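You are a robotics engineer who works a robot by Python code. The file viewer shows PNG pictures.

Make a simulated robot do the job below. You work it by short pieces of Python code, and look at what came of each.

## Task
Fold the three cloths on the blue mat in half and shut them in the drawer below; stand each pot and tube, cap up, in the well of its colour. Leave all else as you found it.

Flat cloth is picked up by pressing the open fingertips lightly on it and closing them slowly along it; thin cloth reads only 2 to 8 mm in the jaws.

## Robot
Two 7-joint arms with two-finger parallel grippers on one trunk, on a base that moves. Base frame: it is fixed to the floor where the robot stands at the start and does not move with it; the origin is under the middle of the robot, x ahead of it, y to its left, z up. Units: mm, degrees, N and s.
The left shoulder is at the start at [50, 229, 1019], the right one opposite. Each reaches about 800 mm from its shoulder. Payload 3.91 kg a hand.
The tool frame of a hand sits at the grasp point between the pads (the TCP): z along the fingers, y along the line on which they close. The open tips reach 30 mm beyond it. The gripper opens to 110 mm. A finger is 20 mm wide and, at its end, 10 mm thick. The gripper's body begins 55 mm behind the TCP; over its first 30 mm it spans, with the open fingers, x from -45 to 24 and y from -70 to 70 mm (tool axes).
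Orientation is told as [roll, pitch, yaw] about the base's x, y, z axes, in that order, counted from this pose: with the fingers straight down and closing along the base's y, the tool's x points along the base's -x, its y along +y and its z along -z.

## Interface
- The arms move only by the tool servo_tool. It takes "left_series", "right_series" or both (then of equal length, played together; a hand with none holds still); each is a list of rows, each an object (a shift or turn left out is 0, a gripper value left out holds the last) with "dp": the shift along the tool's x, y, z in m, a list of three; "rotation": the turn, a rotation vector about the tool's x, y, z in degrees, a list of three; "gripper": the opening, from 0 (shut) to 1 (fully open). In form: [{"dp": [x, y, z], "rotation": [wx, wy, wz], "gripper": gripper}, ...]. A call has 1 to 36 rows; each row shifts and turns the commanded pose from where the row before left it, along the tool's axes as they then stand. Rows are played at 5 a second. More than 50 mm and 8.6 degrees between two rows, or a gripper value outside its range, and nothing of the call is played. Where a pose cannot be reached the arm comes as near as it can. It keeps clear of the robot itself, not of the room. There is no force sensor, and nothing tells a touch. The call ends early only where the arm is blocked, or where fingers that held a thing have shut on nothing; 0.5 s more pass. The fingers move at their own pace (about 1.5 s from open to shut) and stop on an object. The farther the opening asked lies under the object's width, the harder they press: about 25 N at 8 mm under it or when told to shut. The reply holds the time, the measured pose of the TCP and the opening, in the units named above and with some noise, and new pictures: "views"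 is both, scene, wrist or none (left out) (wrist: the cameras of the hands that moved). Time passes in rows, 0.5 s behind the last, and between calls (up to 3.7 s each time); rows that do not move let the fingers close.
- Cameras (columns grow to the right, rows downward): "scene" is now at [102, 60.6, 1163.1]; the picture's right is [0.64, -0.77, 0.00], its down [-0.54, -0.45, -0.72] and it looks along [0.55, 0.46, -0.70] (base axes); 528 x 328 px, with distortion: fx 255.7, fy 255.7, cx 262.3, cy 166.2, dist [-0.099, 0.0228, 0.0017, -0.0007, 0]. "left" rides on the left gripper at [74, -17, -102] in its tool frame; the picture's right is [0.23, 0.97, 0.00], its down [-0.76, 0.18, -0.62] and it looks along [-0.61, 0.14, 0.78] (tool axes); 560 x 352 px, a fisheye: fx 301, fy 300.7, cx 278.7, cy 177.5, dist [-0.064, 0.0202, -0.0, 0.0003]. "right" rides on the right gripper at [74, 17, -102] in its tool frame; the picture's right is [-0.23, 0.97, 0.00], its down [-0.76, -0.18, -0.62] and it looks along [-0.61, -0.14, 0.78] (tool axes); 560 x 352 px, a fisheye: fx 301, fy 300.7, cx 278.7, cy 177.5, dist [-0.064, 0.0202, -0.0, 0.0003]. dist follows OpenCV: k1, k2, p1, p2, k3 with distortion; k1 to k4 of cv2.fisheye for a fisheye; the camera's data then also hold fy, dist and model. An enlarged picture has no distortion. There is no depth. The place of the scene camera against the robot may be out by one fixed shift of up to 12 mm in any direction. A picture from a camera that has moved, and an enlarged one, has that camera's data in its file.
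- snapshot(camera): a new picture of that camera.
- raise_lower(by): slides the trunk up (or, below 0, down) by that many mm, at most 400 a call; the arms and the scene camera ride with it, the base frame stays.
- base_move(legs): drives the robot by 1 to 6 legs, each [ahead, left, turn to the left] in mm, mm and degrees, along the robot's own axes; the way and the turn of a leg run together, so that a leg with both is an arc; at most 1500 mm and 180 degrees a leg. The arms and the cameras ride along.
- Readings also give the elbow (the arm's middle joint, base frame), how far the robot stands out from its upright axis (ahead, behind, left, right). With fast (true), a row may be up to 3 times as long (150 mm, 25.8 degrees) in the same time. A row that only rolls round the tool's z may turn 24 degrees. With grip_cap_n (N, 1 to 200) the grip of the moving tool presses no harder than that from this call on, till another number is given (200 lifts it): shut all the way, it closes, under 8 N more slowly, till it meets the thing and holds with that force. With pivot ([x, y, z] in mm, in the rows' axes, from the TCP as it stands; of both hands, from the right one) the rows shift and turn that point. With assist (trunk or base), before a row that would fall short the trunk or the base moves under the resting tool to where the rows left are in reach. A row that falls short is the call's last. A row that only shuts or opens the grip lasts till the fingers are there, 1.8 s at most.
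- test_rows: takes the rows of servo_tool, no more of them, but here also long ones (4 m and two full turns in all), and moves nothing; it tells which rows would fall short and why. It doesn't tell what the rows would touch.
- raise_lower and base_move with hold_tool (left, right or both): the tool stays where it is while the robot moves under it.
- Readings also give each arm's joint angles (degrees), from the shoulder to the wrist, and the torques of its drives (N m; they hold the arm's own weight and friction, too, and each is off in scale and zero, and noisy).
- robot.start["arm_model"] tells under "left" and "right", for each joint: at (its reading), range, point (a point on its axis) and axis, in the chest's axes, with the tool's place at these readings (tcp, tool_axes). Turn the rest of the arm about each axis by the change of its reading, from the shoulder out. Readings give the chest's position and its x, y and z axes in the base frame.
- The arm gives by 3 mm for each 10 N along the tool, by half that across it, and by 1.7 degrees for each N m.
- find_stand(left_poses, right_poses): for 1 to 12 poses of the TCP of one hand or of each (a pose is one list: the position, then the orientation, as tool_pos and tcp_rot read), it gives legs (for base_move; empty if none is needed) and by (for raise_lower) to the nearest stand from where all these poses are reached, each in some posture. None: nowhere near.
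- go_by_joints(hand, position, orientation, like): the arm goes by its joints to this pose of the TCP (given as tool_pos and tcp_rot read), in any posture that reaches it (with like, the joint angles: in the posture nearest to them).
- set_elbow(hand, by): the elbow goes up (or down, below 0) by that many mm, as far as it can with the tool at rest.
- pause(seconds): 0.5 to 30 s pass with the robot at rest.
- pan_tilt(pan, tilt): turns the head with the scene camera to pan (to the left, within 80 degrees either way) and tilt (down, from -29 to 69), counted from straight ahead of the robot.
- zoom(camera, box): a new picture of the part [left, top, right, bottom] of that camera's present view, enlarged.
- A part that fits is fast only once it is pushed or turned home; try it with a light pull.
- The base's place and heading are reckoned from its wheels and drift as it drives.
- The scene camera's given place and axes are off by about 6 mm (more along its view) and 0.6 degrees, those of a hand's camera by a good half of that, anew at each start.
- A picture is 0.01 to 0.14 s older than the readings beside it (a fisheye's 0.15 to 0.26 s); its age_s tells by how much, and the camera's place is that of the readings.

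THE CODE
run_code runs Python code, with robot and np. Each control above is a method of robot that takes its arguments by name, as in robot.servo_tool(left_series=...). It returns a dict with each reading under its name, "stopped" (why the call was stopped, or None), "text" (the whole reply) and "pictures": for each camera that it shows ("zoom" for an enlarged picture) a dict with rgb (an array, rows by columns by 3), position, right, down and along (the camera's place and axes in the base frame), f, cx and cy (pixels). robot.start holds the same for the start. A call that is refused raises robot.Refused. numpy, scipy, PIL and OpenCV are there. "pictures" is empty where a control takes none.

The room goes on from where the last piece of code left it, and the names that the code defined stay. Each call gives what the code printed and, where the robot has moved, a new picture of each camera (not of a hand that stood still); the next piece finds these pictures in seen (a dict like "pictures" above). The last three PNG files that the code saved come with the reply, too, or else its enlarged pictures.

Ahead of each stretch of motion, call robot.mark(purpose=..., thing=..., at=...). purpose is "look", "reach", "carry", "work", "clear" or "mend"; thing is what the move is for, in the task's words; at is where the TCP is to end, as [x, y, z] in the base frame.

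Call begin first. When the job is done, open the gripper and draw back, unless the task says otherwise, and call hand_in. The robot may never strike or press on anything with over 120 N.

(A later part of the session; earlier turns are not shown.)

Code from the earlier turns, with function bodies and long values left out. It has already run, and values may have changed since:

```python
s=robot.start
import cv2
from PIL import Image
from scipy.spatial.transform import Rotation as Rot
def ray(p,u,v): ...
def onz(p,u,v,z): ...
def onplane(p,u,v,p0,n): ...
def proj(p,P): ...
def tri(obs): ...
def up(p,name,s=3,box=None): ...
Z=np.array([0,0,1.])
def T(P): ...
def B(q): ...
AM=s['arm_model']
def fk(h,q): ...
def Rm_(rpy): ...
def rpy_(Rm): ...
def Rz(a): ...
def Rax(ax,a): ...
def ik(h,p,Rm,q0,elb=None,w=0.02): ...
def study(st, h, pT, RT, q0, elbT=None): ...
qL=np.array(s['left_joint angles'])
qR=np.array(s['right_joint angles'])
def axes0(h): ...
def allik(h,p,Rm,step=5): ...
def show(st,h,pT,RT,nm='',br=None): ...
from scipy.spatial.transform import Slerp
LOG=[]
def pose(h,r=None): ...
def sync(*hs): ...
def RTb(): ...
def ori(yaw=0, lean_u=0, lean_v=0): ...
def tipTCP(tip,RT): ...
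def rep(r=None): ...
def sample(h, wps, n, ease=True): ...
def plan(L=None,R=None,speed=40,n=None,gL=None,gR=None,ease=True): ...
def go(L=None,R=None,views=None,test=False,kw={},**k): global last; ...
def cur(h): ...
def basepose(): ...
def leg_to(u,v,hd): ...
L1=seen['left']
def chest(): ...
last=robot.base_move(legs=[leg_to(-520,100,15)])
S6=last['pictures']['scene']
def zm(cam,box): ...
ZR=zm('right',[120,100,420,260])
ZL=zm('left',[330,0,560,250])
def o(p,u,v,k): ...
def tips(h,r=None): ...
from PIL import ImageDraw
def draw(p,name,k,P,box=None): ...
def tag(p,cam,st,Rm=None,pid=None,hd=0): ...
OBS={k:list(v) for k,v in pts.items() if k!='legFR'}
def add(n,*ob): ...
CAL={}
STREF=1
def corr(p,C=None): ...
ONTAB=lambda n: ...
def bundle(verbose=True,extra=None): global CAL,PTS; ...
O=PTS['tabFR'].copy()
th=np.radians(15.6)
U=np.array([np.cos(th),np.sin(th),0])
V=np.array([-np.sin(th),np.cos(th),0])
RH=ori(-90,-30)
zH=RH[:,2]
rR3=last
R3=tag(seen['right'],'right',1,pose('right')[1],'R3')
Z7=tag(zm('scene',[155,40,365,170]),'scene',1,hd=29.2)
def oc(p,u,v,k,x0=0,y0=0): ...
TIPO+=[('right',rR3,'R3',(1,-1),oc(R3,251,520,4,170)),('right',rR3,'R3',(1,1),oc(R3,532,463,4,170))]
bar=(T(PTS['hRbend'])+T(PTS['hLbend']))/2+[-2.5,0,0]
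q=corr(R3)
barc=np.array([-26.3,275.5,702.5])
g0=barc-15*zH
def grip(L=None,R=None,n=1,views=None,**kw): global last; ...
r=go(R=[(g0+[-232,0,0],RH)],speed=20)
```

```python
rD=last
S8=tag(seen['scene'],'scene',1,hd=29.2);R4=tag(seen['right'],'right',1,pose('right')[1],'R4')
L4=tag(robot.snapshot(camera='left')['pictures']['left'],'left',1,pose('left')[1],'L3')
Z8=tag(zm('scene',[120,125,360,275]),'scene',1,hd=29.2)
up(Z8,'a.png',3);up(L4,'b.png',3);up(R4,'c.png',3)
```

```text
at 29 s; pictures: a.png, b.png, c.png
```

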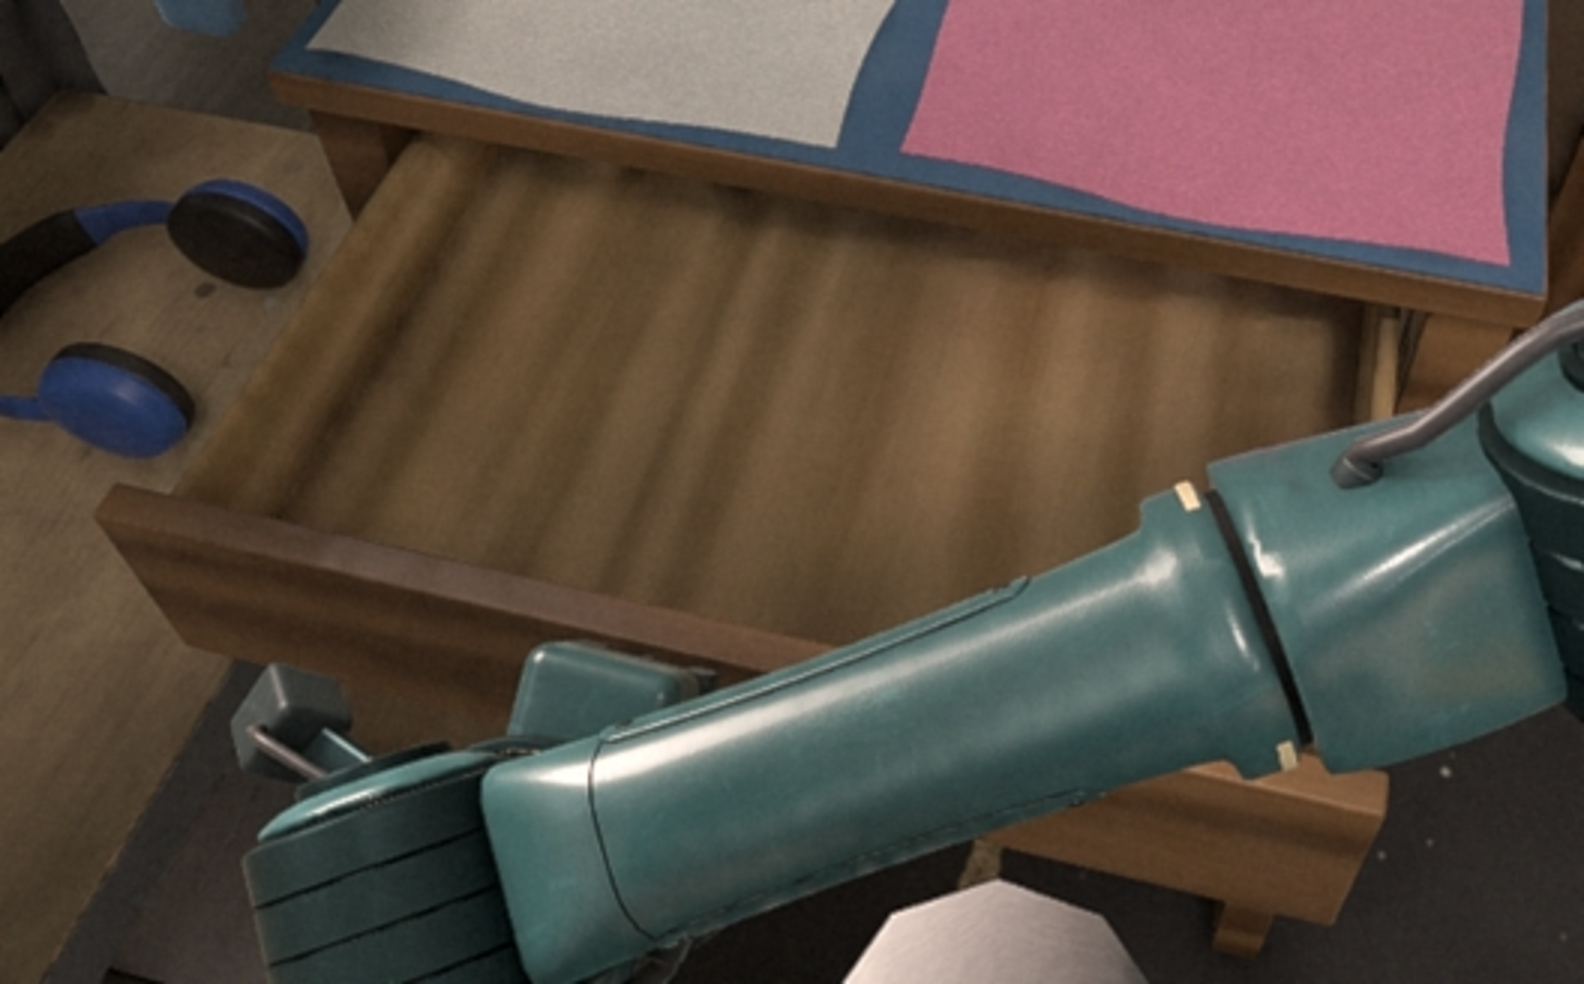

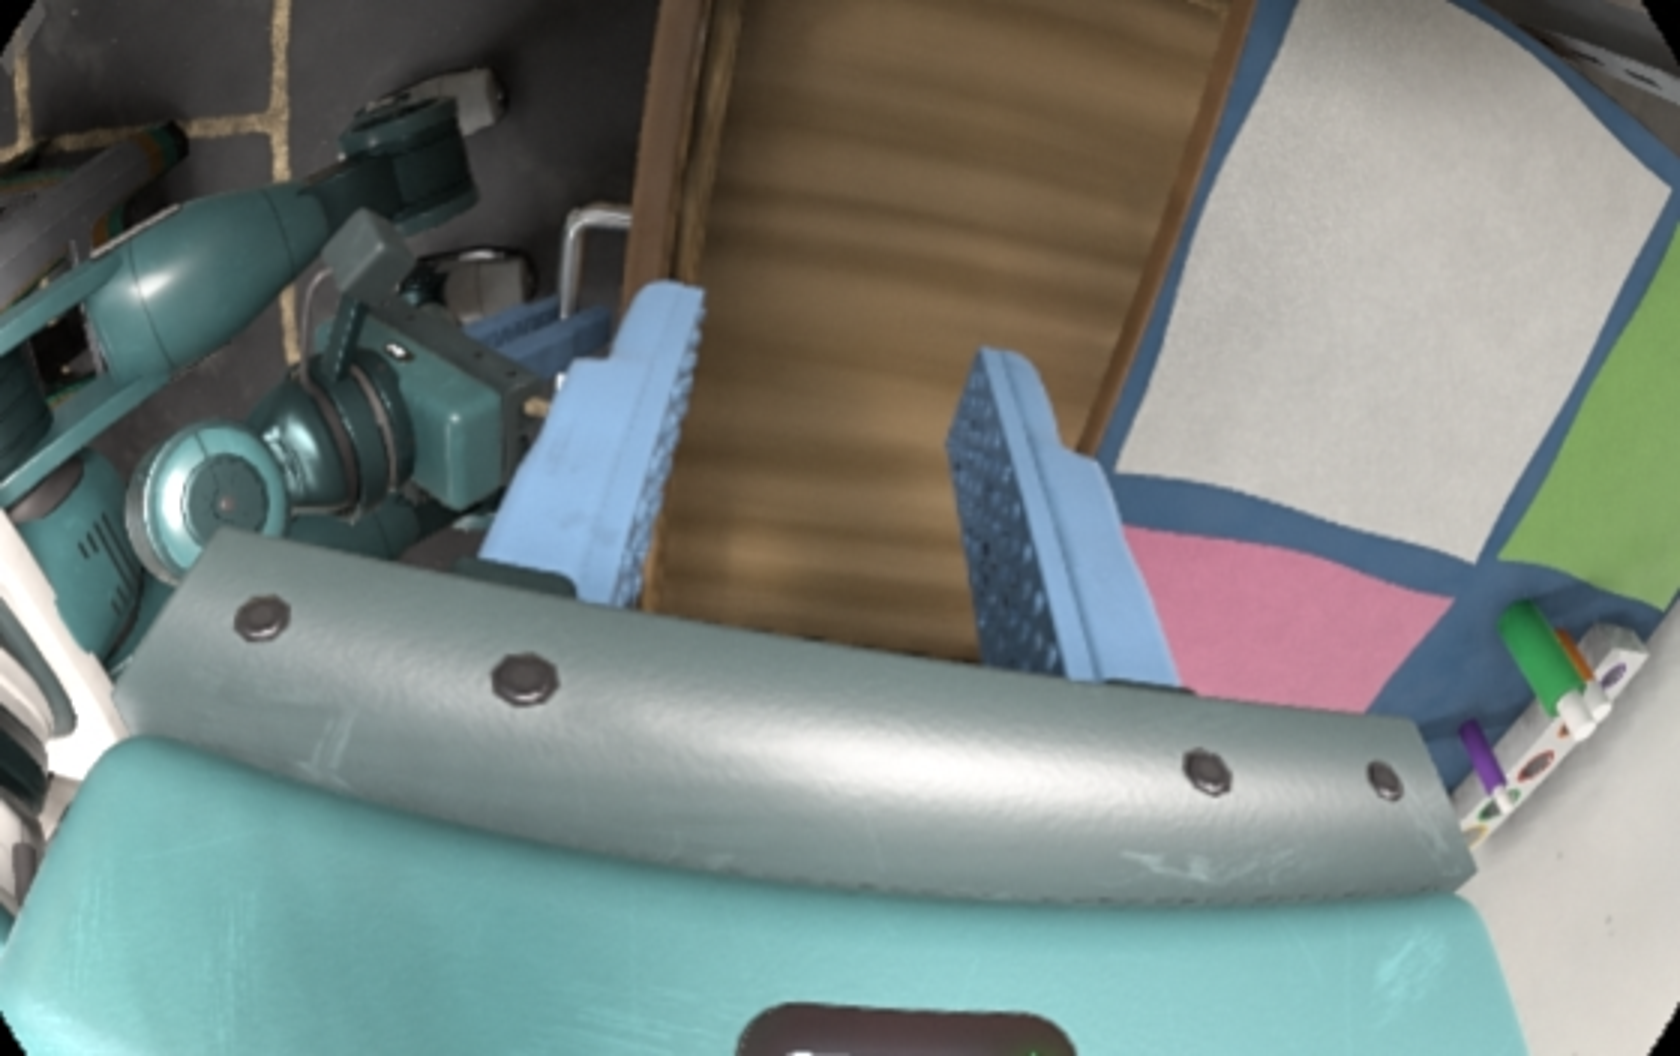

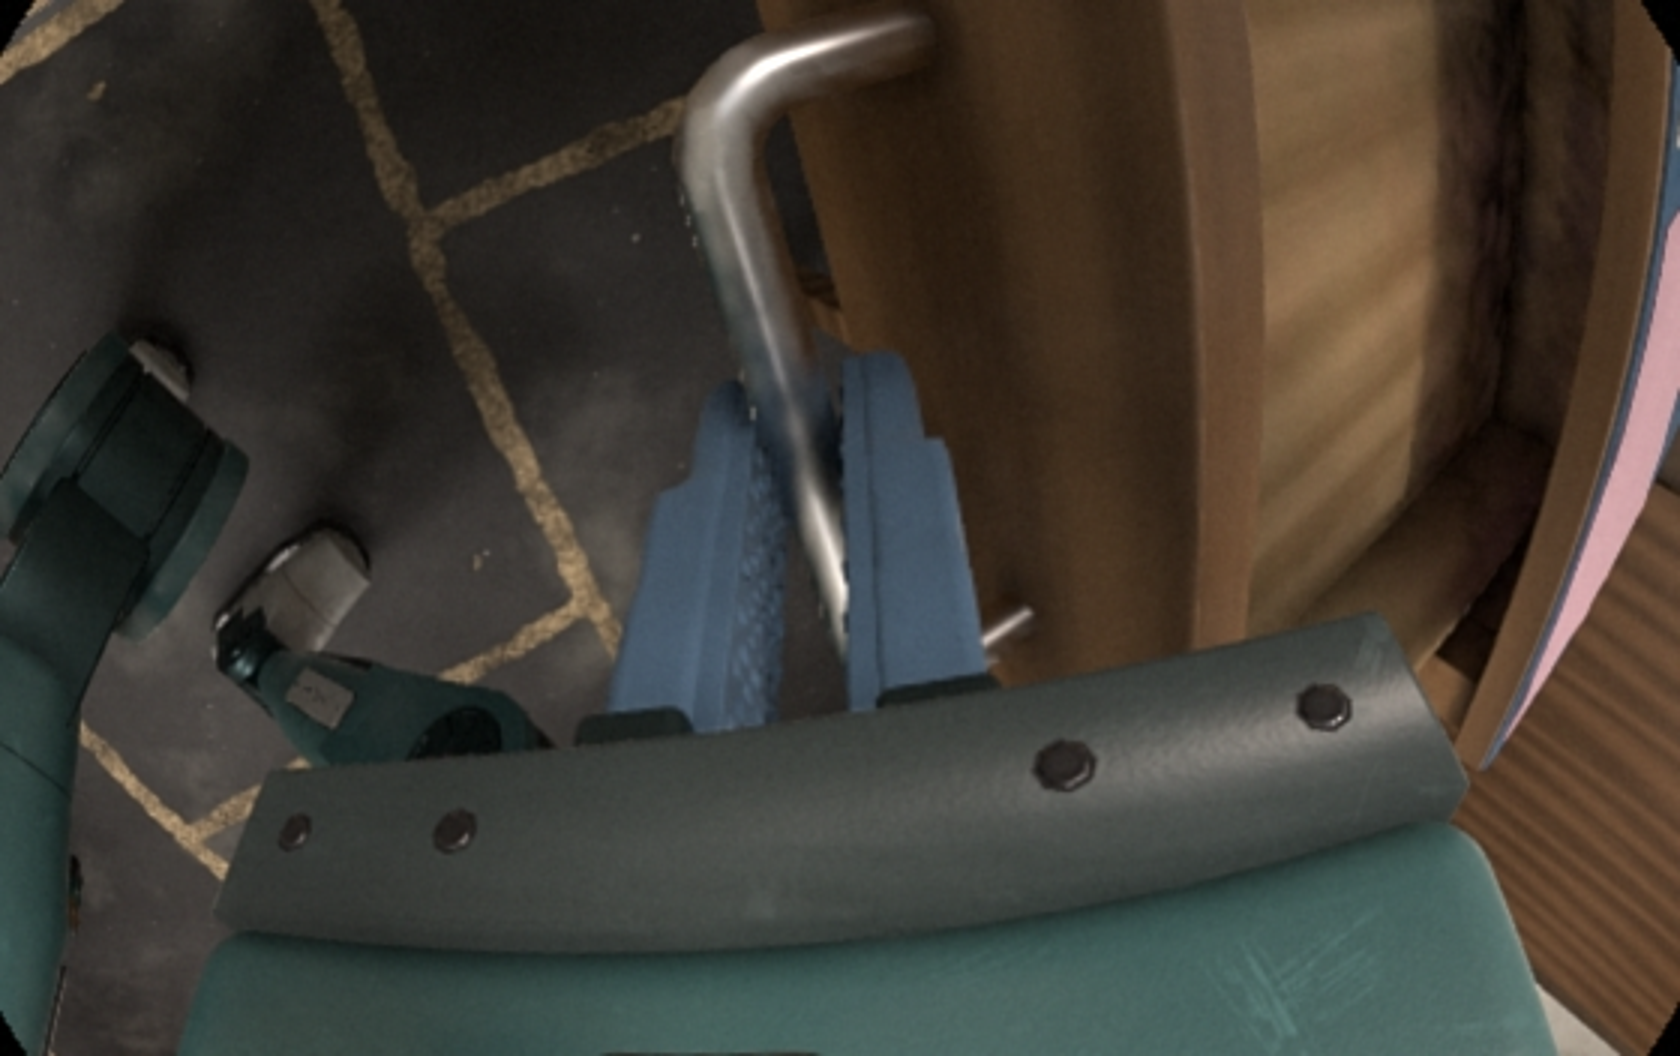

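```python
q=corr(Z8)
print('panel top L outer/inner',T(onz(*o(q,95,517,3),751)),T(onz(*o(q,118,485,3),751)),'R',T(onz(*o(q,1383,817,3),751)),T(onz(*o(q,1389,774,3),751)))
for z in(725,735,745): print(z,'side L',T(onz(*o(q,415,138,3),z)),T(onz(*o(q,175,492,3),z)),'side R',T(onz(*o(q,1378,320,3),z)),T(onz(*o(q,1398,320,3),z)),T(onz(*o(q,1372,410,3),z)))
for z in(660,668,676): print(z,'floor L',T(onz(*o(q,272,512,3),z)),T(onz(*o(q,400,320,3),z)),'R',T(onz(*o(q,1355,400,3),z)),'| R4 back corner',T(onz(*o(corr(R4),1495,420,3),z)),T(onz(*o(corr(R4),1290,625,3),z)))
q=corr(L4)
print('L4 panel',T(onz(*o(q,645,130,3),751)),T(onz(*o(q,688,130,3),751)),'inner wall',T(onz(*o(q,700,130,3),735)),T(onz(*o(q,722,130,3),735)))
# own body, robot frame
def torob(p,r):
    x,y,a=r['robot x, y, heading'];q=dict(p);M=Rz(-a);q['position']=M@(np.array(p['position'])-[x,y,0])
    for k in('right','down','along'): q[k]=M@np.array(p[k])
    return q
a4=torob(corr(L4),rD);b4=torob(corr(R4),rD)
tag(L1,'left',1,Rm_([0,0.3,-105]),None);a1=torob(corr(L1),s)
print('L knee inner front',tri([o(a4,478,185,3),o(b4,248,460,3)]),'outer',tri([o(a4,440,100,3),o(b4,125,335,3)]))
print('thigh top',tri([o(a1,160,300,3),o(a4,115,300,3)]),tri([o(a1,372,208,3),o(a4,325,200,3)]))
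print('hip',tri([o(a1,135,570,3),o(a4,92,548,3)]))
for nm,uv in dict(hipfront=(150,545),pelvis=(100,650),thigh=(220,340)).items():
    oo,d=ray(*o(a4,*uv,3));print(nm,[np.round(oo+d*(y-oo[1])/d[1]) for y in(130,60,0)])
```

```text
panel top L outer/inner [-216.3  508.7  751. ] [-201.7  508.6  751. ] R [-216.2   42.   751. ] [-201.1   41.1  751. ]
725 side L [ 21.5 506.  725. ] [-185.8  505.   725. ] side R [ 17.7  54.8 725. ] [ 19.7  46.5 725. ] [-31.5  53.8 725. ]
735 side L [ 12.3 498.8 735. ] [-191.   497.8  735. ] side R [  8.6  56.1 735. ] [ 10.6  48.  735. ] [-39.6  55.1 735. ]
745 side L [  3.2 491.5 745. ] [-196.2  490.5  745. ] side R [ -0.4  57.4 745. ] [  1.5  49.4 745. ] [-47.8  56.4 745. ]
660 floor L [-151.1  505.2  660. ] [-37.5 501.9 660. ] R [ 25.1  53.1 660. ] | R4 back corner [233.5  30.5 660. ] [-27.7  38.3 660. ]
668 floor L [-155.3  500.1  668. ] [-43.2 496.8 668. ] R [ 18.6  54.  668. ] | R4 back corner [206.   47.4 668. ] [-41.5  54.8 668. ]
676 floor L [-159.5  494.9  676. ] [-48.9 491.7 676. ] R [ 12.1  55.  676. ] | R4 back corner [178.5  64.2 676. ] [-55.4  71.2 676. ]
L4 panel [-209.8  393.5  751. ] [-193.   395.8  751. ] inner wall [-190.   392.6  735. ] [-181.1  393.9  735. ]
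L knee inner front (array([168.4,  83.8, 326.5]), [7.0, 7.0]) outer (array([193. , 188.4, 420. ]), [6.5, 6.5])
thigh top (array([-48.3, 140.9, 604.2]), [3.8, 3.8]) (array([ 40.2, 122.8, 393.3]), [1.2, 1.2])
hip (array([-83.3, -21.3, 710.6]), [2.1, 2.1])
hipfront [array([250., 130., 902.]), array([130.,  60., 811.]), array([ 28.,   0., 734.])]
pelvis [array([263., 130., 956.]), array([150.,  60., 891.]), array([ 53.,   0., 835.])]
thigh [array([156., 130., 718.]), array([ -7.,  60., 541.]), array([-147.,    0.,  389.])]
at 29 s; pictures: none, as the robot has not moved
```

```python
q=corr(S6)
for vv in(560,570,580): print('edge',vv,T(onplane(*o(q,0,412,2),B([0,vv,0]),V)),T(onplane(*o(q,240,190,2),B([0,vv,0]),V)),'| L',T(onplane(*o(corr(ZL),570,0,2),B([0,vv,0]),V)),T(onplane(*o(corr(ZL),1120,255,2),B([0,vv,0]),V)),'| post top',T(onplane(*o(corr(Z7),131,63,3),B([0,vv,0]),V)),'post L',T(onplane(*o(corr(ZL),1100,512,2),B([0,vv,0]),V)),T(onplane(*o(corr(ZL),1100,562,2),B([0,vv,0]),V)))
print('post foot',T(onz(*o(corr(ZR),1305,352,3),0)),T(onz(*o(corr(ZR),1294,405,3),0)))
for z in(940,950):
  for nm,uv in dict(greenFR=(119,255),greenF=(0,355),redF=(188,191)).items(): print(z,nm,T(onz(*o(q,*uv,2),z)))
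vb=T(onz(*o(q,119,255,2),945))
print('lip',T(onplane(*o(q,75,185,2),B(vb),U)),'top',T(onplane(*o(q,48,137,2),B(vb),U)))
def jac(h,q):
    p,Rm,pts=fk(h,q);m=AM[h];Rr=np.eye(3);J=np.zeros((6,7))
    for i in range(7):
        a=np.array(m['axis'][i]);a=a/np.linalg.norm(a);w=Rr@a;J[:3,i]=np.cross(w,p-pts[i]);J[3:,i]=w*200
        Rr=Rr@Rot.from_rotvec(a*np.radians(q[i]-m['at'][i])).as_matrix()
    return p,Rm,pts,J
def track(h,q,p1,R1,n=4,W=np.ones(7)):
    q=np.array(q,float);p0,R0_,_=fk(h,q);sl=Slerp([0,1],Rot.from_matrix([R0_,R1]))
    for t in list(np.linspace(0,1,n+1)[1:])+[1,1]:
        p,Rm,pts,J=jac(h,q);e=np.r_[p0+(p1-p0)*t-p,200*Rot.from_matrix(sl(t).as_matrix()@Rm.T).as_rotvec()]
        Jw=J*W;q=q+np.degrees(W*(Jw.T@np.linalg.solve(Jw@Jw.T+4*np.eye(6),e)))
    return q
def chk(h,qa,qb):
    p,Rm,pts=fk(h,qb);q=track(h,qa,p,Rm,60);print(np.round(q),qb,np.round(fk(h,q)[2][3]-pts[3]))
chk('left',qL,[-50,138,48,105,116,-72,-57]);chk('right',qR,rR3['right_joint angles']);chk('right',LOG[-3]['right_joint angles'],rD['right_joint angles'])
```

```text
edge 560 [-369.   560.   948.7] [-57.9 560.  946.2] | L [-108.  560.  954.] [  4.5 560.  955.9] | post top [189.9 560.  952. ] post L [137.7 560.  895.8] [193.5 560.  871.6]
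edge 570 [-366.9  570.   941.7] [-48.7 570.  939.2] | L [-102.5  570.   936.6] [ 23.8 570.  938.8] | post top [204.8 570.  945.2] post L [173.6 570.  871.3] [236.2 570.  844. ]
edge 580 [-364.8  580.   934.8] [-39.6 580.  932.2] | L [-97.  580.  919.3] [ 43.2 580.  921.7] | post top [219.7 580.  938.3] post L [209.4 580.  846.7] [278.9 580.  816.5]
post foot [163.8 564.8   0. ] [207.4 563.9   0. ]
940 greenFR [-182.4  624.7  940. ]
940 greenF [-320.8  628.9  940. ]
940 redF [-64.  633.1 940. ]
950 greenFR [-191.3  608.6  950. ]
950 greenF [-325.2  612.6  950. ]
950 redF [-76.7 616.7 950. ]
lip [-186.8  608.9 1027.6] top [-186.8  600.6 1074.6]
[-49. 139.  46. 105. 117. -71. -58.] [-50, 138, 48, 105, 116, -72, -57] [-1. -4.  6.]
[  65.   -4.  -93.   62. -142.   76.   -1.] [71.6, -4.8, -103.1, 62.1, -133.0, 71.6, 4.3] [-11.  -4. -28.]
[  61.  -10. -112.   84. -145.   89.   32.] [60.3, -10.2, -111.2, 84.0, -145.5, 89.4, 31.9] [1. 1. 2.]
at 29 s; pictures: none, as the robot has not moved
```

```python
BOX={'shelf':([-740,564,0],[208,900,947]),'gbin':([-335,612,947],[-185,850,1075]),'rbin':([-75,618,947],[80,850,1075]),'ybin':([-600,612,947],[-430,850,1075])}
def dbox(P):
    return min((np.linalg.norm(np.maximum(0,np.maximum(np.array(a)-P,P-np.array(b)))),k) for k,(a,b) in BOX.items())
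def simseq(st,h,q,seq,pr=True):
    c=np.array([st[0],st[1],st[3]],float);Rc=Rz(st[2]);lo,hi=np.array(AM[h]['range']).T;worst=(999,'');res=[]
    for nm,pT,RT in seq:
        p1,R1=Rc.T@(np.array(pT)-c),Rc.T@RT;p0,R0_,_=fk(h,q);sl=Slerp([0,1],Rot.from_matrix([R0_,R1]));m=(999,'');lim=99
        for t in np.linspace(0,1,7)[1:]:
            q=track(h,q,p0+(p1-p0)*t,sl(t).as_matrix(),3);p,Rm,pts=fk(h,q);P=pts@Rc.T+c
            for X,rad in[(P[3],65),((P[3]+P[1])/2,58),((P[3]+P[5])/2,45),(P[5],52),(Rc@(p+Rm@[82,-17,-112])+c,23)]:
                d=dbox(X);m=min(m,(round(d[0]-rad),d[1]))
            lim=min(lim,np.min(np.minimum(q-lo,hi-q)))
        err=np.linalg.norm(p-p1);res.append((m[0],lim,err))
        if pr: print('  %-8s'%nm,np.round(q),'elb',np.round(P[3]),'clr',m,'lim',round(lim),'D',round(np.linalg.norm(pts[5]-pts[1])),'err',round(err))
    return q,np.array(res)
def mkseq(h,vlay=190,lean=22):
    sg=1 if h=='left' else -1;Rv=ori(-90);Rl=ori(-90,0,-lean);sq=[]
    def w(nm,tip,RT): sq.append((nm,tipTCP(tip,RT),RT))
    def lay(v0):
        w('lift',(100,v0,915),Rv if v0<300 and sg>0 or v0<100 else Rl);w('edge',(-40,vlay+sg*88,830),Rv);w('lay',(-125,vlay+sg*88,685),Rv);w('up',(-110,vlay+sg*88,830),Rv)
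    w('prepink',(140,135+sg*88,830),Rv);w('pink',(140,135+sg*88,780),Rv);lay(135+sg*88)
    w('pregrey',(140,413+sg*85,830),Rl);w('grey',(140,413+sg*85,780),Rl);lay(413+sg*85)
    return sq
for st in[(-400,120,8,1110),(-410,100,12,1130),(-410,80,15,1130)]:
    print(st)
    simseq(st,'left',last['left_joint angles'],mkseq('left'))
    q,rr=simseq(st,'right',[95,10,-100,95,-100,90,20],mkseq('right'),pr=False);print(rr.T)
```

```text
(-400, 120, 8, 1110)
  prepink  [  94.    7. -110.   63.  103.  -74.  -45.] elb [ -78.  415. 1126.] clr (66, 'gbin') lim 30 D 542 err 0
  pink     [  89.    5. -112.   59.  101.  -70.  -46.] elb [ -77.  407. 1098.] clr (144, 'rbin') lim 28 D 550 err 0
  lift     [ 105.   13. -107.   78.  107.  -80.  -37.] elb [ -95.  447. 1181.] clr (133, 'rbin') lim 30 D 500 err 0
  edge     [ 103.   32. -117.  116.   92.  -67.  -17.] elb [-138.  538. 1165.] clr (60, 'gbin') lim 28 D 356 err 0
  lay      [  85.   29. -130.  120.   62.  -58.    4.] elb [-127.  527. 1074.] clr (37, 'gbin') lim 17 D 338 err 0
  up       [ 105.   35. -119.  131.   86.  -67.   -4.] elb [-150.  551. 1169.] clr (34, 'gbin') lim 13 D 289 err 0
  pregrey  [ 100.   27. -125.   67.   91.  -77.  -59.] elb [-120.  516. 1147.] clr (40, 'shelf') lim 21 D 531 err 0
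  grey     [  94.   25. -126.   63.   90.  -73.  -58.] elb [-113.  508. 1119.] clr (20, 'shelf') lim 21 D 541 err 0
  lift     [ 112.   34. -124.   82.   93.  -85.  -55.] elb [-157.  548. 1200.] clr (24, 'shelf') lim 21 D 486 err 0
  edge     [ 104.   31. -118.  116.   92.  -67.  -17.] elb [-138.  536. 1169.] clr (63, 'gbin') lim 24 D 356 err 0
  lay      [  86.   28. -131.  120.   62.  -57.    4.] elb [-125.  524. 1078.] clr (41, 'rbin') lim 16 D 338 err 0
  up       [ 106.   34. -120.  131.   87.  -66.   -4.] elb [-149.  549. 1173.] clr (38, 'gbin') lim 13 D 289 err 0
[[293.  412.  412.  358.  357.  357.  195.  190.  191.  243.  357.  357. ]
 [ 27.6  35.1  26.1  26.1  23.5  14.5  16.3  14.1  16.4  26.1  23.5  14.5]
 [  0.    0.    0.    0.    0.    0.    0.    0.    0.    0.    0.    0. ]]
(-410, 100, 12, 1130)
  prepink  [  91.    1. -110.   52.  103.  -74.  -52.] elb [-102.  384. 1126.] clr (82, 'gbin') lim 24 D 566 err 0
  pink     [  85.   -1. -112.   47.  102.  -71.  -54.] elb [-102.  373. 1096.] clr (176, 'rbin') lim 22 D 575 err 0
  lift     [ 101.    9. -107.   71.  106.  -79.  -43.] elb [-117.  425. 1185.] clr (159, 'rbin') lim 24 D 521 err 0
  edge     [ 100.   29. -117.  110.   91.  -66.  -23.] elb [-165.  523. 1172.] clr (68, 'gbin') lim 30 D 381 err 0
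  lay      [  83.   27. -130.  114.   63.  -55.   -4.] elb [-161.  517. 1084.] clr (34, 'gbin') lim 17 D 367 err 0
  up       [ 102.   33. -120.  126.   85.  -65.  -11.] elb [-181.  541. 1178.] clr (32, 'gbin') lim 18 D 314 err 0
  pregrey  [  94.   19. -124.   53.   92.  -75.  -66.] elb [-134.  478. 1142.] clr (40, 'shelf') lim 23 D 563 err 0
  grey     [  88.   16. -124.   48.   91.  -71.  -67.] elb [-128.  467. 1110.] clr (20, 'shelf') lim 23 D 574 err 0
  lift     [ 108.   28. -123.   73.   93.  -82.  -61.] elb [-169.  518. 1204.] clr (24, 'shelf') lim 22 D 515 err 0
  edge     [ 101.   28. -118.  110.   92.  -65.  -23.] elb [-165.  521. 1176.] clr (72, 'gbin') lim 25 D 381 err 0
  lay      [  84.   26. -131.  114.   64.  -54.   -4.] elb [-159.  514. 1088.] clr (37, 'gbin') lim 16 D 367 err 0
  up       [ 103.   33. -121.  126.   85.  -64.  -11.] elb [-180.  539. 1182.] clr (35, 'gbin') lim 18 D 314 err 0
[[288.  412.  412.  358.  357.  357.  195.  190.  191.  243.  357.  357. ]
 [ 27.8  37.4  28.2  28.   26.5  16.8  16.8  13.5  16.7  28.   26.5  16.8]
 [  0.    0.    0.    0.    0.    0.    0.    0.    0.    0.    0.    0. ]]
(-410, 80, 15, 1130)
  prepink  [  90.   -2. -110.   48.  103.  -75.  -57.] elb [-115.  366. 1122.] clr (87, 'gbin') lim 21 D 574 err 0
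  pink     [  84.   -4. -112.   43.  102.  -71.  -59.] elb [-115.  353. 1091.] clr (190, 'shelf') lim 19 D 583 err 0
  lift     [ 101.    7. -107.   68.  106.  -80.  -47.] elb [-130.  410. 1182.] clr (170, 'gbin') lim 21 D 529 err 0
  edge     [ 100.   28. -117.  108.   92.  -66.  -28.] elb [-185.  512. 1170.] clr (73, 'gbin') lim 30 D 391 err 0
  lay      [  84.   27. -129.  112.   65.  -55.  -10.] elb [-185.  511. 1086.] clr (37, 'gbin') lim 18 D 374 err 0
  up       [ 102.   33. -120.  124.   86.  -65.  -16.] elb [-206.  533. 1177.] clr (35, 'gbin') lim 19 D 323 err 0
  pregrey  [  92.   14. -122.   46.   93.  -75.  -72.] elb [-142.  452. 1131.] clr (40, 'shelf') lim 24 D 578 err 0
  grey     [  86.   12. -123.   39.   92.  -71.  -73.] elb [-138.  437. 1097.] clr (20, 'shelf') lim 24 D 588 err 0
  lift     [ 106.   25. -122.   67.   93.  -82.  -66.] elb [-179.  496. 1198.] clr (24, 'shelf') lim 24 D 531 err 0
  edge     [ 101.   28. -118.  108.   92.  -65.  -28.] elb [-184.  511. 1174.] clr (76, 'gbin') lim 26 D 391 err 0
  lay      [  84.   27. -130.  112.   65.  -54.  -10.] elb [-182.  509. 1089.] clr (39, 'gbin') lim 17 D 374 err 0
  up       [ 103.   33. -121.  124.   86.  -64.  -16.] elb [-205.  531. 1181.] clr (38, 'gbin') lim 18 D 323 err 0
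[[287.  412.  412.  358.  357.  357.  195.  190.  191.  243.  357.  357. ]
 [ 27.8  37.5  28.2  28.2  26.9  17.5  17.7  14.4  17.5  28.2  26.9  17.5]
 [  0.    0.    0.    0.    0.    0.    0.    0.    0.    0.    0.    0. ]]
at 29 s; pictures: none, as the robot has not moved
```

```python
def leg_to(u,v,hd):
    p,a=basepose();dth=np.degrees(th)+hd-a;d=Rz(a+dth/2).T@(B([u,v,0])-p)/np.sinc(dth/360);return [float(d[0]),float(d[1]),float(dth)]
def before(st,pT,RT):
    # pose to take now so that it is pT,RT once the base is at st
    p,a=basepose();M=Rz(a-np.degrees(th)-st[2]);return T(p)+M@(np.array(pT,float)-[st[0],st[1],0]),M@RT
ST=(-405,105,11);Rv=ori(-90)
wl=before(ST,(142,224,885),Rv);wr=before(ST,(139,46,880),Rv);print(wl[0],wr[0],leg_to(*ST))
robot.mark(purpose='clear',thing='drawer handle',at=B(wr[0]).tolist())
g1=g0+[-226,0,0]
go(R=[(g1,RH)],n=3,gR=[None,34,34])
Lw=[cur('left'),(np.array([-90,370,970.]),Rv),wl];Rw=[(g1-55*zH,RH),(np.array([-230,170,850.]),ori(-90,-15)),wr]
t=go(L=Lw,R=Rw,test=True)
if 'every row' in t['text']:
    robot.mark(purpose='reach',thing='pink cloth',at=B((139,46,808)).tolist())
    go(L=Lw,R=Rw,gR=[34]*3+[44])
```

```text
[-35.1 233.9 885. ] [-30.1  56.  880. ] [170.41675016077642, -22.04644965781165, -2.599999999999998]
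t 29.7 stopped None | base [-104.8, 240.9, 29.3] chest z 1128.9 out [560.0, 300.0, 480.0, 300.0]
  left T [-139.   411.1 1000.2] tip [-138.9  411.   970.2] rpyT [  0.1  -0.2 -91.4] w 43.9 err [-0.5  1.  -0.2] elbowT [-397.2  564.7 1212. ] q [ 111.   40. -109.   92.  106.  -85.  -57.]
  right T [-260.9  275.5  715. ] tip [-245.9  275.3  689. ] rpyT [ 30.   -0.4 -90.1] w 33.8 err [-1.1 -0.  -0.5] elbowT [-240.2   15.3  973.1] q [  60.  -10. -111.   84. -145.   89.   31.]
every row is in reach
t 32.8 stopped None | base [-104.7, 240.9, 29.3] chest z 1129.5 out [620.0, 300.0, 300.0, 450.0]
  left T [-34.9 234.3 884.4] tip [-34.9 234.3 854.4] rpyT [ -0.    0.1 -87.4] w 43.9 err [ 0.2  0.4 -0.6] elbowT [-278.3  396.4 1143. ] q [  94.    2. -110.   56.  104.  -76.  -50.]
  right T [-30.8  56.4 880.7] tip [-30.8  56.4 850.7] rpyT [ -0.1   0.  -87.4] w 43.9 err [-0.7  0.4  0.7] elbowT [-180.2 -204.1 1084.2] q [ 80.  34. -86.  84. -98.  88. -28.]
at 33 s; pictures: scene, right, left
```

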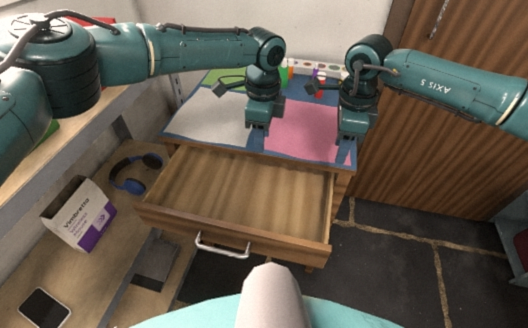

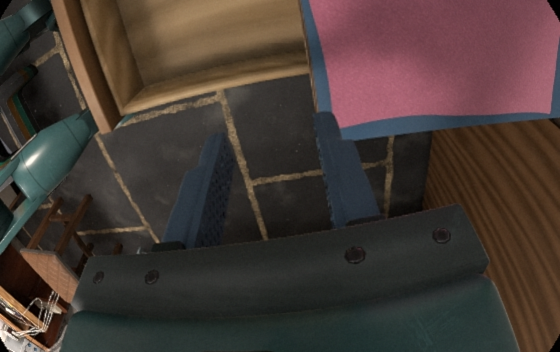

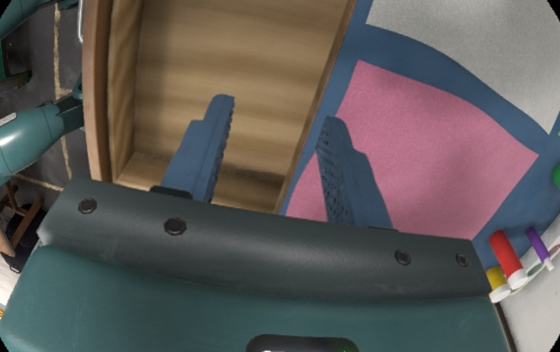

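```python
r5=last
R5=tag(seen['right'],'right',1,pose('right')[1],'R5');L5=tag(seen['left'],'left',1,pose('left')[1],'L5');S9=tag(seen['scene'],'scene',1,hd=29.2)
def refine(p,uv,win=4):
    g=np.asarray(p['rgb']).astype(np.float32)
    return g
def crops(items,name,k=8,w=20):
    ims=[]
    for n,p in items:
        uv=proj(corr(p),PTS[n]);x0,y0=int(round(uv[0]))-w,int(round(uv[1]))-w
        im=Image.fromarray(np.asarray(p['rgb']).astype(np.uint8)).crop((x0,y0,x0+2*w,y0+2*w)).resize((2*w*k,2*w*k),Image.BICUBIC);d=ImageDraw.Draw(im)
        c=(uv-[x0,y0]+.5)*k-.5;d.ellipse([c[0]-3,c[1]-3,c[0]+3,c[1]+3],outline=(255,255,0));d.text((3,3),n+' '+p['cam'],fill=(255,255,0));ims.append((im,p,n,x0,y0))
    nc=min(4,len(ims));nr=-(-len(ims)//nc);W=2*w*k;out=Image.new('RGB',(nc*W,nr*W))
    for i,t in enumerate(ims): out.paste(t[0],(i%nc*W,i//nc*W))
    out.save(name);global CR;CR=(ims,nc,W,k)
def click(*xy):
    ims,nc,W,k=CR
    for x,y in xy:
        i=int(y//W)*nc+int(x//W);_,p,n,x0,y0=ims[i];add(n,oc(p,x%W,y%W,k,x0,y0))
crops([('pinkFR',R5),('pinkBR',R5),('tabFR',R5),('greyFR',L5),('pinkFL',L5),('pinkBL',L5),('greyBR',L5)],'a.png')
up(R5,'b.png',3,(0,0,360,200))
```

```text
at 33 s; pictures: a.png, b.png
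```

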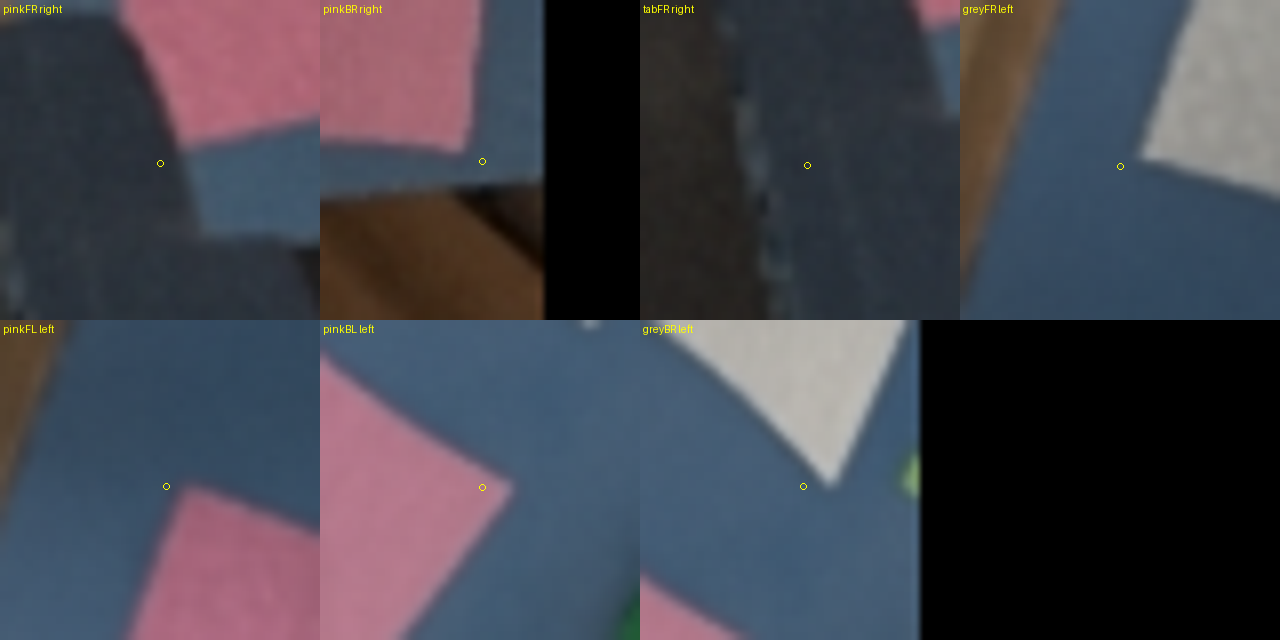

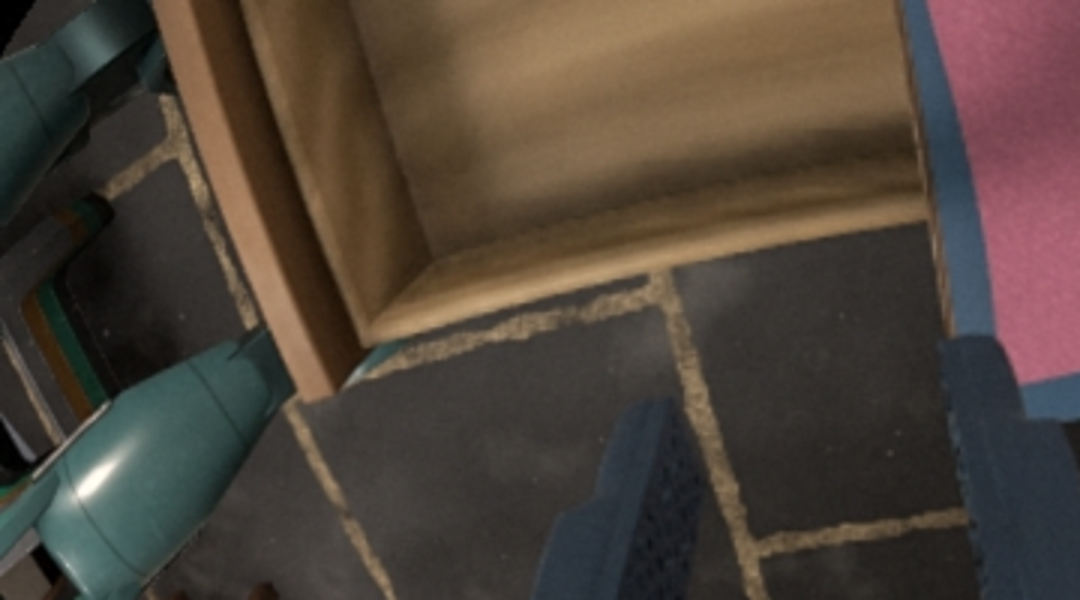

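```python
click((465,152),(1141,157),(186,484),(514,487),(831,489))
add('dFloorFR',o(R5,436,260,3),(L5,134,153));add('dWallFR',o(R5,370,325,3),(L5,117,180));add('dPanelTopR',o(R5,303,400,3),o(Z8,1383,817,3))
add('J2',o(R5,177,148,3))
zt=bundle(False);print({k:np.round(v,1).tolist() for k,v in CAL.items()})
for n in('dFloorFR','dWallFR','dPanelTopR','pinkFR','pinkFL','pinkBL','pinkBR','tabFR'): print(n,T(PTS[n]))
robot.mark(purpose='reach',thing='pink cloth',at=B((139,46,880)).tolist())
last=robot.base_move(legs=[leg_to(*ST)]);sync();rep();print(T(basepose()[0]),last['text'][:200])
```

```text
rms 6.12 max 89.2 zt 778.3 +- 1.9
{'rscene': [-0.1, -0.6, -0.4], 'tscene': [-4.7, 3.6, 4.2], 'shift': [2.1, -3.1, -10.0], 'rleft': [0.1, 0.3, 0.2], 'tleft': [-6.4, 3.8, -0.6], 'rright': [-0.4, -0.1, -0.5], 'tright': [3.5, 2.2, -0.6], 'fing': [-0.2, 0.2, 0.1], 'aR2': [-0.9, 1.0, 0.7], 's0': [0.8, 3.4, 0.0], 'aR0': [-0.3, 0.7, 1.8], 'aL3': [-0.8, 0.2, -7.1], 'aR3': [1.9, -0.6, 0.7], 'aL5': [-0.2, -1.5, -3.9], 'aR5': [0.3, 0.8, 2.3], 'aL0': [0.1, -0.3, -0.0]}
dFloorFR [-187.6   53.7  672.3]
dWallFR [-187.7   54.8  732.6]
dPanelTopR [-215.4   42.3  750.6]
pinkFR [ 10.7  14.6 779.5]
pinkFL [ 14.6 263.7 779.3]
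pinkBL [268.  258.1 779.5]
pinkBR [264.6   8.7 779.6]
tabFR [ -0.1   0.7 777.7]
t 34.5 stopped None | base [56.3, 305.2, 26.5] chest z 1129.3 out [620.0, 300.0, 300.0, 450.0]
  left T [143.6 224.  884.5] tip [143.7 224.1 854.5] rpyT [  0.1   0.1 -90. ] w 43.9 err [0. 0. 0.] elbowT [ -92.1  397.4 1143. ] q [  94.    3. -110.   56.  104.  -76.  -50.]
  right T [140.3  45.7 880.2] tip [140.3  45.7 850.2] rpyT [  0.   -0.1 -90. ] w 43.9 err [0. 0. 0.] elbowT [ -20.2 -208.3 1084. ] q [ 80.  34. -86.  84. -98.  88. -28.]
[-403.8  108.9    0. ] t: 34.5
left_tool_pos: [552.6, 563.3, 884.5]
left_tcp_rot: [0.1, 0.1, -74.4]
left_width: 43.9
left_joint angles: [93.8, 2.7, -110.0, 56.4, 104.4, -75.8, -49.8]
left_joint torques: [17.33, 1.01, 3.74,
at 35 s; pictures: scene, right, left
```

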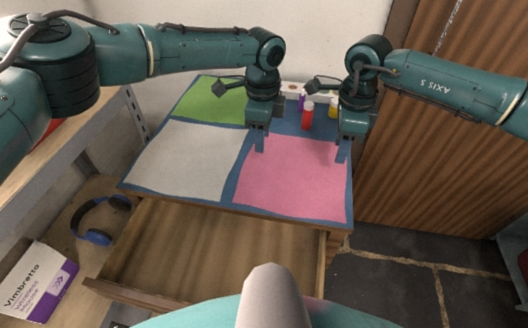

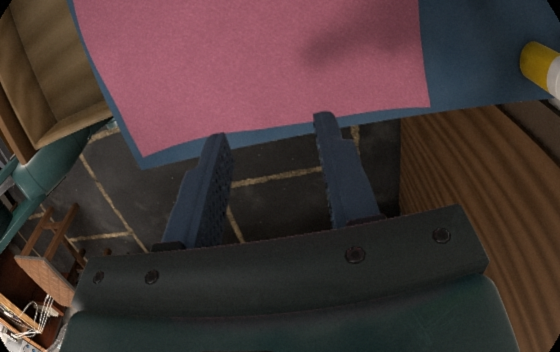

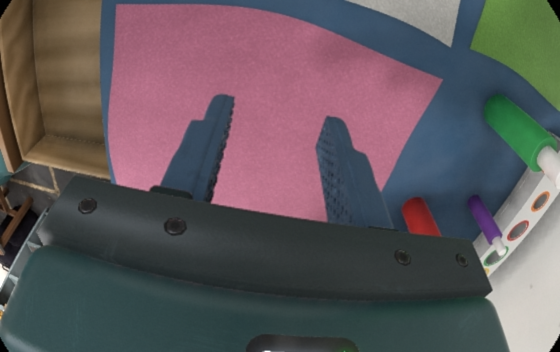

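```python
OBS['J2'].pop()
r6=last;O1=O.copy();th1=th;U1=U.copy();V1=V.copy()
def T1(P): P=np.array(P,float)-O1; return np.array([P@U1,P@V1,P[2]])
def B1(q): return O1+q[0]*U1+q[1]*V1+q[2]*Z
def corr(p,C=None):
    C=CAL if C is None else C;q=dict(p);cam=p['cam'];M=p['Rm']
    Rr=Rot.from_rotvec(M@np.radians(C['r'+cam])).as_matrix();t=np.array(p['position'],float)+M@C['t'+cam]
    if cam=='scene': t=t+Rz(p['hd'])@C['shift']
    elif 'a'+str(p['pid']) in C: t=t+C['a'+p['pid']]
    if p['st']!=STREF and 's%d'%p['st'] in C:
        d=C['s%d'%p['st']];Rs=Rz(d[2]);t=Rs@(t-O1)+O1+[d[0],d[1],0];Rr=Rs@Rr
    q['position']=t
    for k in('right','down','along'): q[k]=Rr@np.array(p[k])
    return q
def setstance(k):
    global O,th,U,V,STN
    d=CAL['s%d'%k];O=O1-Rz(-d[2])@[d[0],d[1],0];th=th1-np.radians(d[2]);U=np.array([np.cos(th),np.sin(th),0]);V=np.array([-np.sin(th),np.cos(th),0]);STN=k
STN=2
def snap(cam,pid=None,box=None):
    p=zm(cam,box) if box else robot.snapshot(camera=cam)['pictures'][cam]
    return tag(p,cam,STN,None if cam=='scene' else pose(cam)[1],pid,hd=last['robot x, y, heading'][2])
R6=snap('right','R6');L6=snap('left','L6');Z10=snap('scene',None,[100,60,370,240])
crops([('pinkFR',R6),('pinkBR',R6),('tabFR',R6),('dWallFR',R6),('pinkFL',L6),('pinkBL',L6),('greyBR',L6),('greenFR',L6),
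       ('pinkFR',Z10),('pinkFL',Z10),('greyFR',Z10),('greyFL',Z10),('greyBL',Z10),('greenFL',Z10),('greenBL',Z10),('tabFL',Z10)],'a.png')
```

```text
at 35 s; pictures: a.png
```

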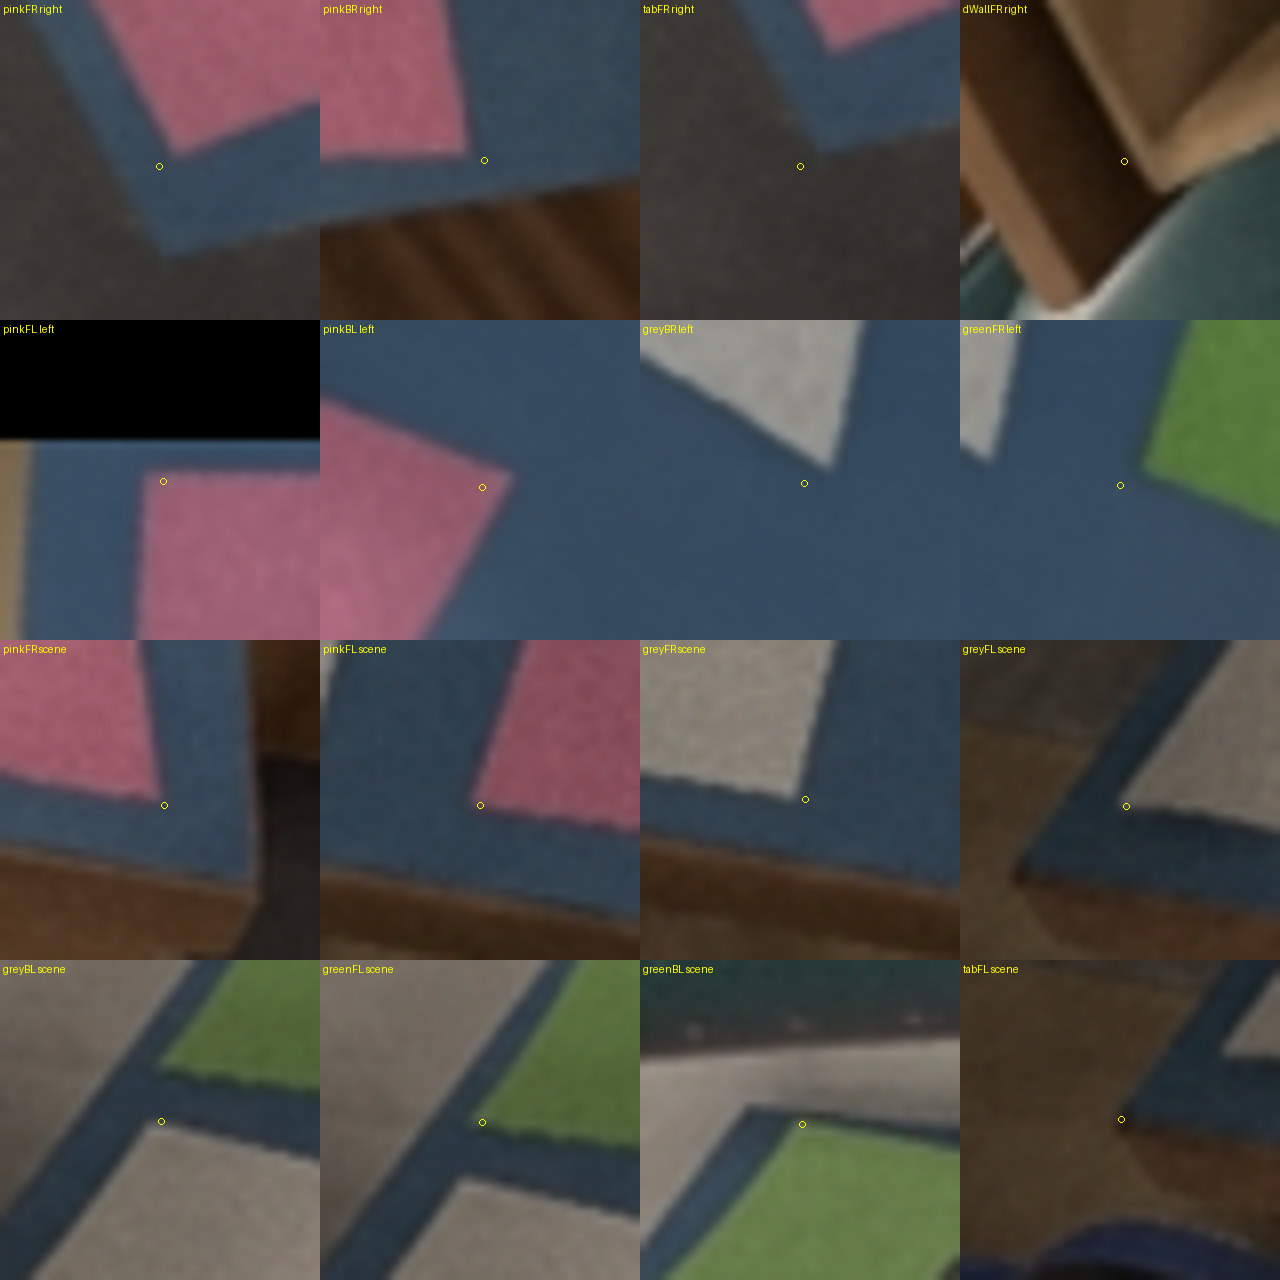

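```python
click((178,158),(469,155),(820,155),(1155,160),(146,471),(514,474),(831,470),(1142,468),(162,801),(472,803),(797,799),(1119,805),(152,1120),(474,1123),(795,1122),(1115,1120))
add('tabBL',oc(CR[0][14][1],747-640,1106-960,8,CR[0][14][3],CR[0][14][4]))
zt=bundle(False);setstance(2);print({k:np.round(v,1).tolist() for k,v in CAL.items()})
for n in PTS: print(n,T1(PTS[n]),end='; ')
def topview(p,z,ur,vr,k=2,marks=(),grid=50):
    q=corr(p);us=np.arange(ur[1],ur[0],-1/k);vs=np.arange(vr[1],vr[0],-1/k);VV,UU=np.meshgrid(vs,us)
    P=O1+UU[...,None]*U1+VV[...,None]*V1+z*Z-q['position'];x,y,zz=P@q['right'],P@q['down'],P@q['along'];f=q['f'];fy=q.get('fy',f)
    if q.get('dist') is not None and q.get('model')=='fisheye':
        r=np.hypot(x,y);t=np.arctan2(r,zz);kk=q['dist'];td=t*(1+kk[0]*t**2+kk[1]*t**4+kk[2]*t**6+kk[3]*t**8);mx=q['cx']+f*td*x/r;my=q['cy']+fy*td*y/r
    else:
        x=x/zz;y=y/zz
        if q.get('dist') is not None:
            k1,k2,p1,p2,k3=q['dist'];r2=x*x+y*y;c=1+k1*r2+k2*r2*r2;x,y=x*c+2*p1*x*y+p2*(r2+2*x*x),y*c+p1*(r2+2*y*y)+2*p2*x*y
        mx=q['cx']+f*x;my=q['cy']+fy*y
    im=Image.fromarray(cv2.remap(np.asarray(p['rgb']).astype(np.uint8),mx.astype(np.float32),my.astype(np.float32),cv2.INTER_CUBIC));d=ImageDraw.Draw(im)
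    px=lambda u,v:((vr[1]-v)*k,(ur[1]-u)*k)
    if grid:
        for u in range(int(np.ceil(ur[0]/grid))*grid,ur[1],grid):
            d.text((2,px(u,0)[1]-5),str(u),fill=(255,255,0))
            for v in range(int(np.ceil(vr[0]/grid))*grid,vr[1],grid):
                a,b=px(u,v);d.line([a-3,b,a+3,b],fill=(255,255,0));d.line([a,b-3,a,b+3],fill=(255,255,0));d.text((a-8,2),str(v),fill=(255,255,0))
    for u,v in marks: a,b=px(u,v);d.ellipse([a-5,b-5,a+5,b+5],outline=(255,0,0))
    return im
topview(Z7,779,(-20,570),(-20,580)).save('a.png');topview(Z10,779,(-20,570),(-20,580)).save('b.png')
sync();rep()
```

```text
rms 0.61 max 3.7 zt 778.5 +- 1.7
{'rscene': [-0.0, -0.6, -0.4], 'tscene': [-4.1, 4.0, 3.9], 'shift': [1.8, -3.0, -10.4], 'rleft': [0.0, 0.4, 0.2], 'tleft': [-6.7, 3.6, -0.3], 'rright': [-0.4, -0.1, -0.5], 'tright': [3.7, 2.3, -0.7], 'fing': [-0.2, 0.2, 0.1], 'aR2': [-1.0, 0.7, 0.5], 's0': [0.9, 3.5, -0.0], 'aR0': [-0.2, 0.6, 1.7], 'aR6': [-0.3, 2.1, 3.4], 's2': [-0.6, -0.9, -0.2], 'aL3': [-0.7, 0.3, -7.3], 'aR3': [1.6, -0.6, 0.9], 'aL5': [-0.5, -1.5, -3.5], 'aL6': [0.1, -0.9, -2.4], 'aR5': [0.6, 0.2, 1.9], 'aL0': [0.2, -0.4, 0.0]}
tabFR [ -0.    0.6 777.8]; tabFL [ -1.3 551.6 778.4]; pinkFR [ 10.6  14.4 779.7]; pinkFL [ 14.5 263.6 779.6]; greyFR [ 10.3 290.9 779.3]; greyFL [ 14.2 540.6 779.7]; greyBR [264.6 285.8 779.6]; greenFR [283.  292.8 779.4]; hRbend [-22.5 218.4 703.7]; hLbend [-21.4 333.  704.7]; hRroot [  9.3 216.7 703.6]; hLroot [  9.3 336.9 702.3]; panelBR [ 11.1  42.5 656.2]; panelBL [ 11.8 509.6 653.1]; pinkBL [268.9 258.3 779.7]; pinkBR [264.2   8.5 780. ]; rackTLB [503.4 261.7 808.8]; greyBL [269.  535.6 779.6]; greenFL [287.9 542.4 779.6]; greenBR [540.6 285.9 779.5]; J1 [325.6 222.6   0. ]; J2 [-268.5  219.8    0. ]; greenBL [540.9 538.2 779.5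]; tabBL [548.5 555.  778.5]; dFloorFR [-188.6   52.2  669.8]; dWallFR [-189.1   52.8  729.8]; dPanelTopR [-215.2   41.8  750.4]; t 34.5 stopped None | base [56.3, 305.2, 26.5] chest z 1129.3 out [620.0, 300.0, 300.0, 450.0]
  left T [143.5 222.8 884.5] tip [143.5 222.9 854.5] rpyT [  0.1   0.1 -90.2] w 43.9 err [0. 0. 0.] elbowT [ -91.7  396.9 1143. ] q [  94.    3. -110.   56.  104.  -76.  -50.]
  right T [139.7  44.5 880.2] tip [139.7  44.5 850.2] rpyT [  0.   -0.1 -90.2] w 43.9 err [0. 0. 0.] elbowT [ -21.6 -209.  1084. ] q [ 80.  34. -86.  84. -98.  88. -28.]
at 35 s; pictures: a.png, b.png
```

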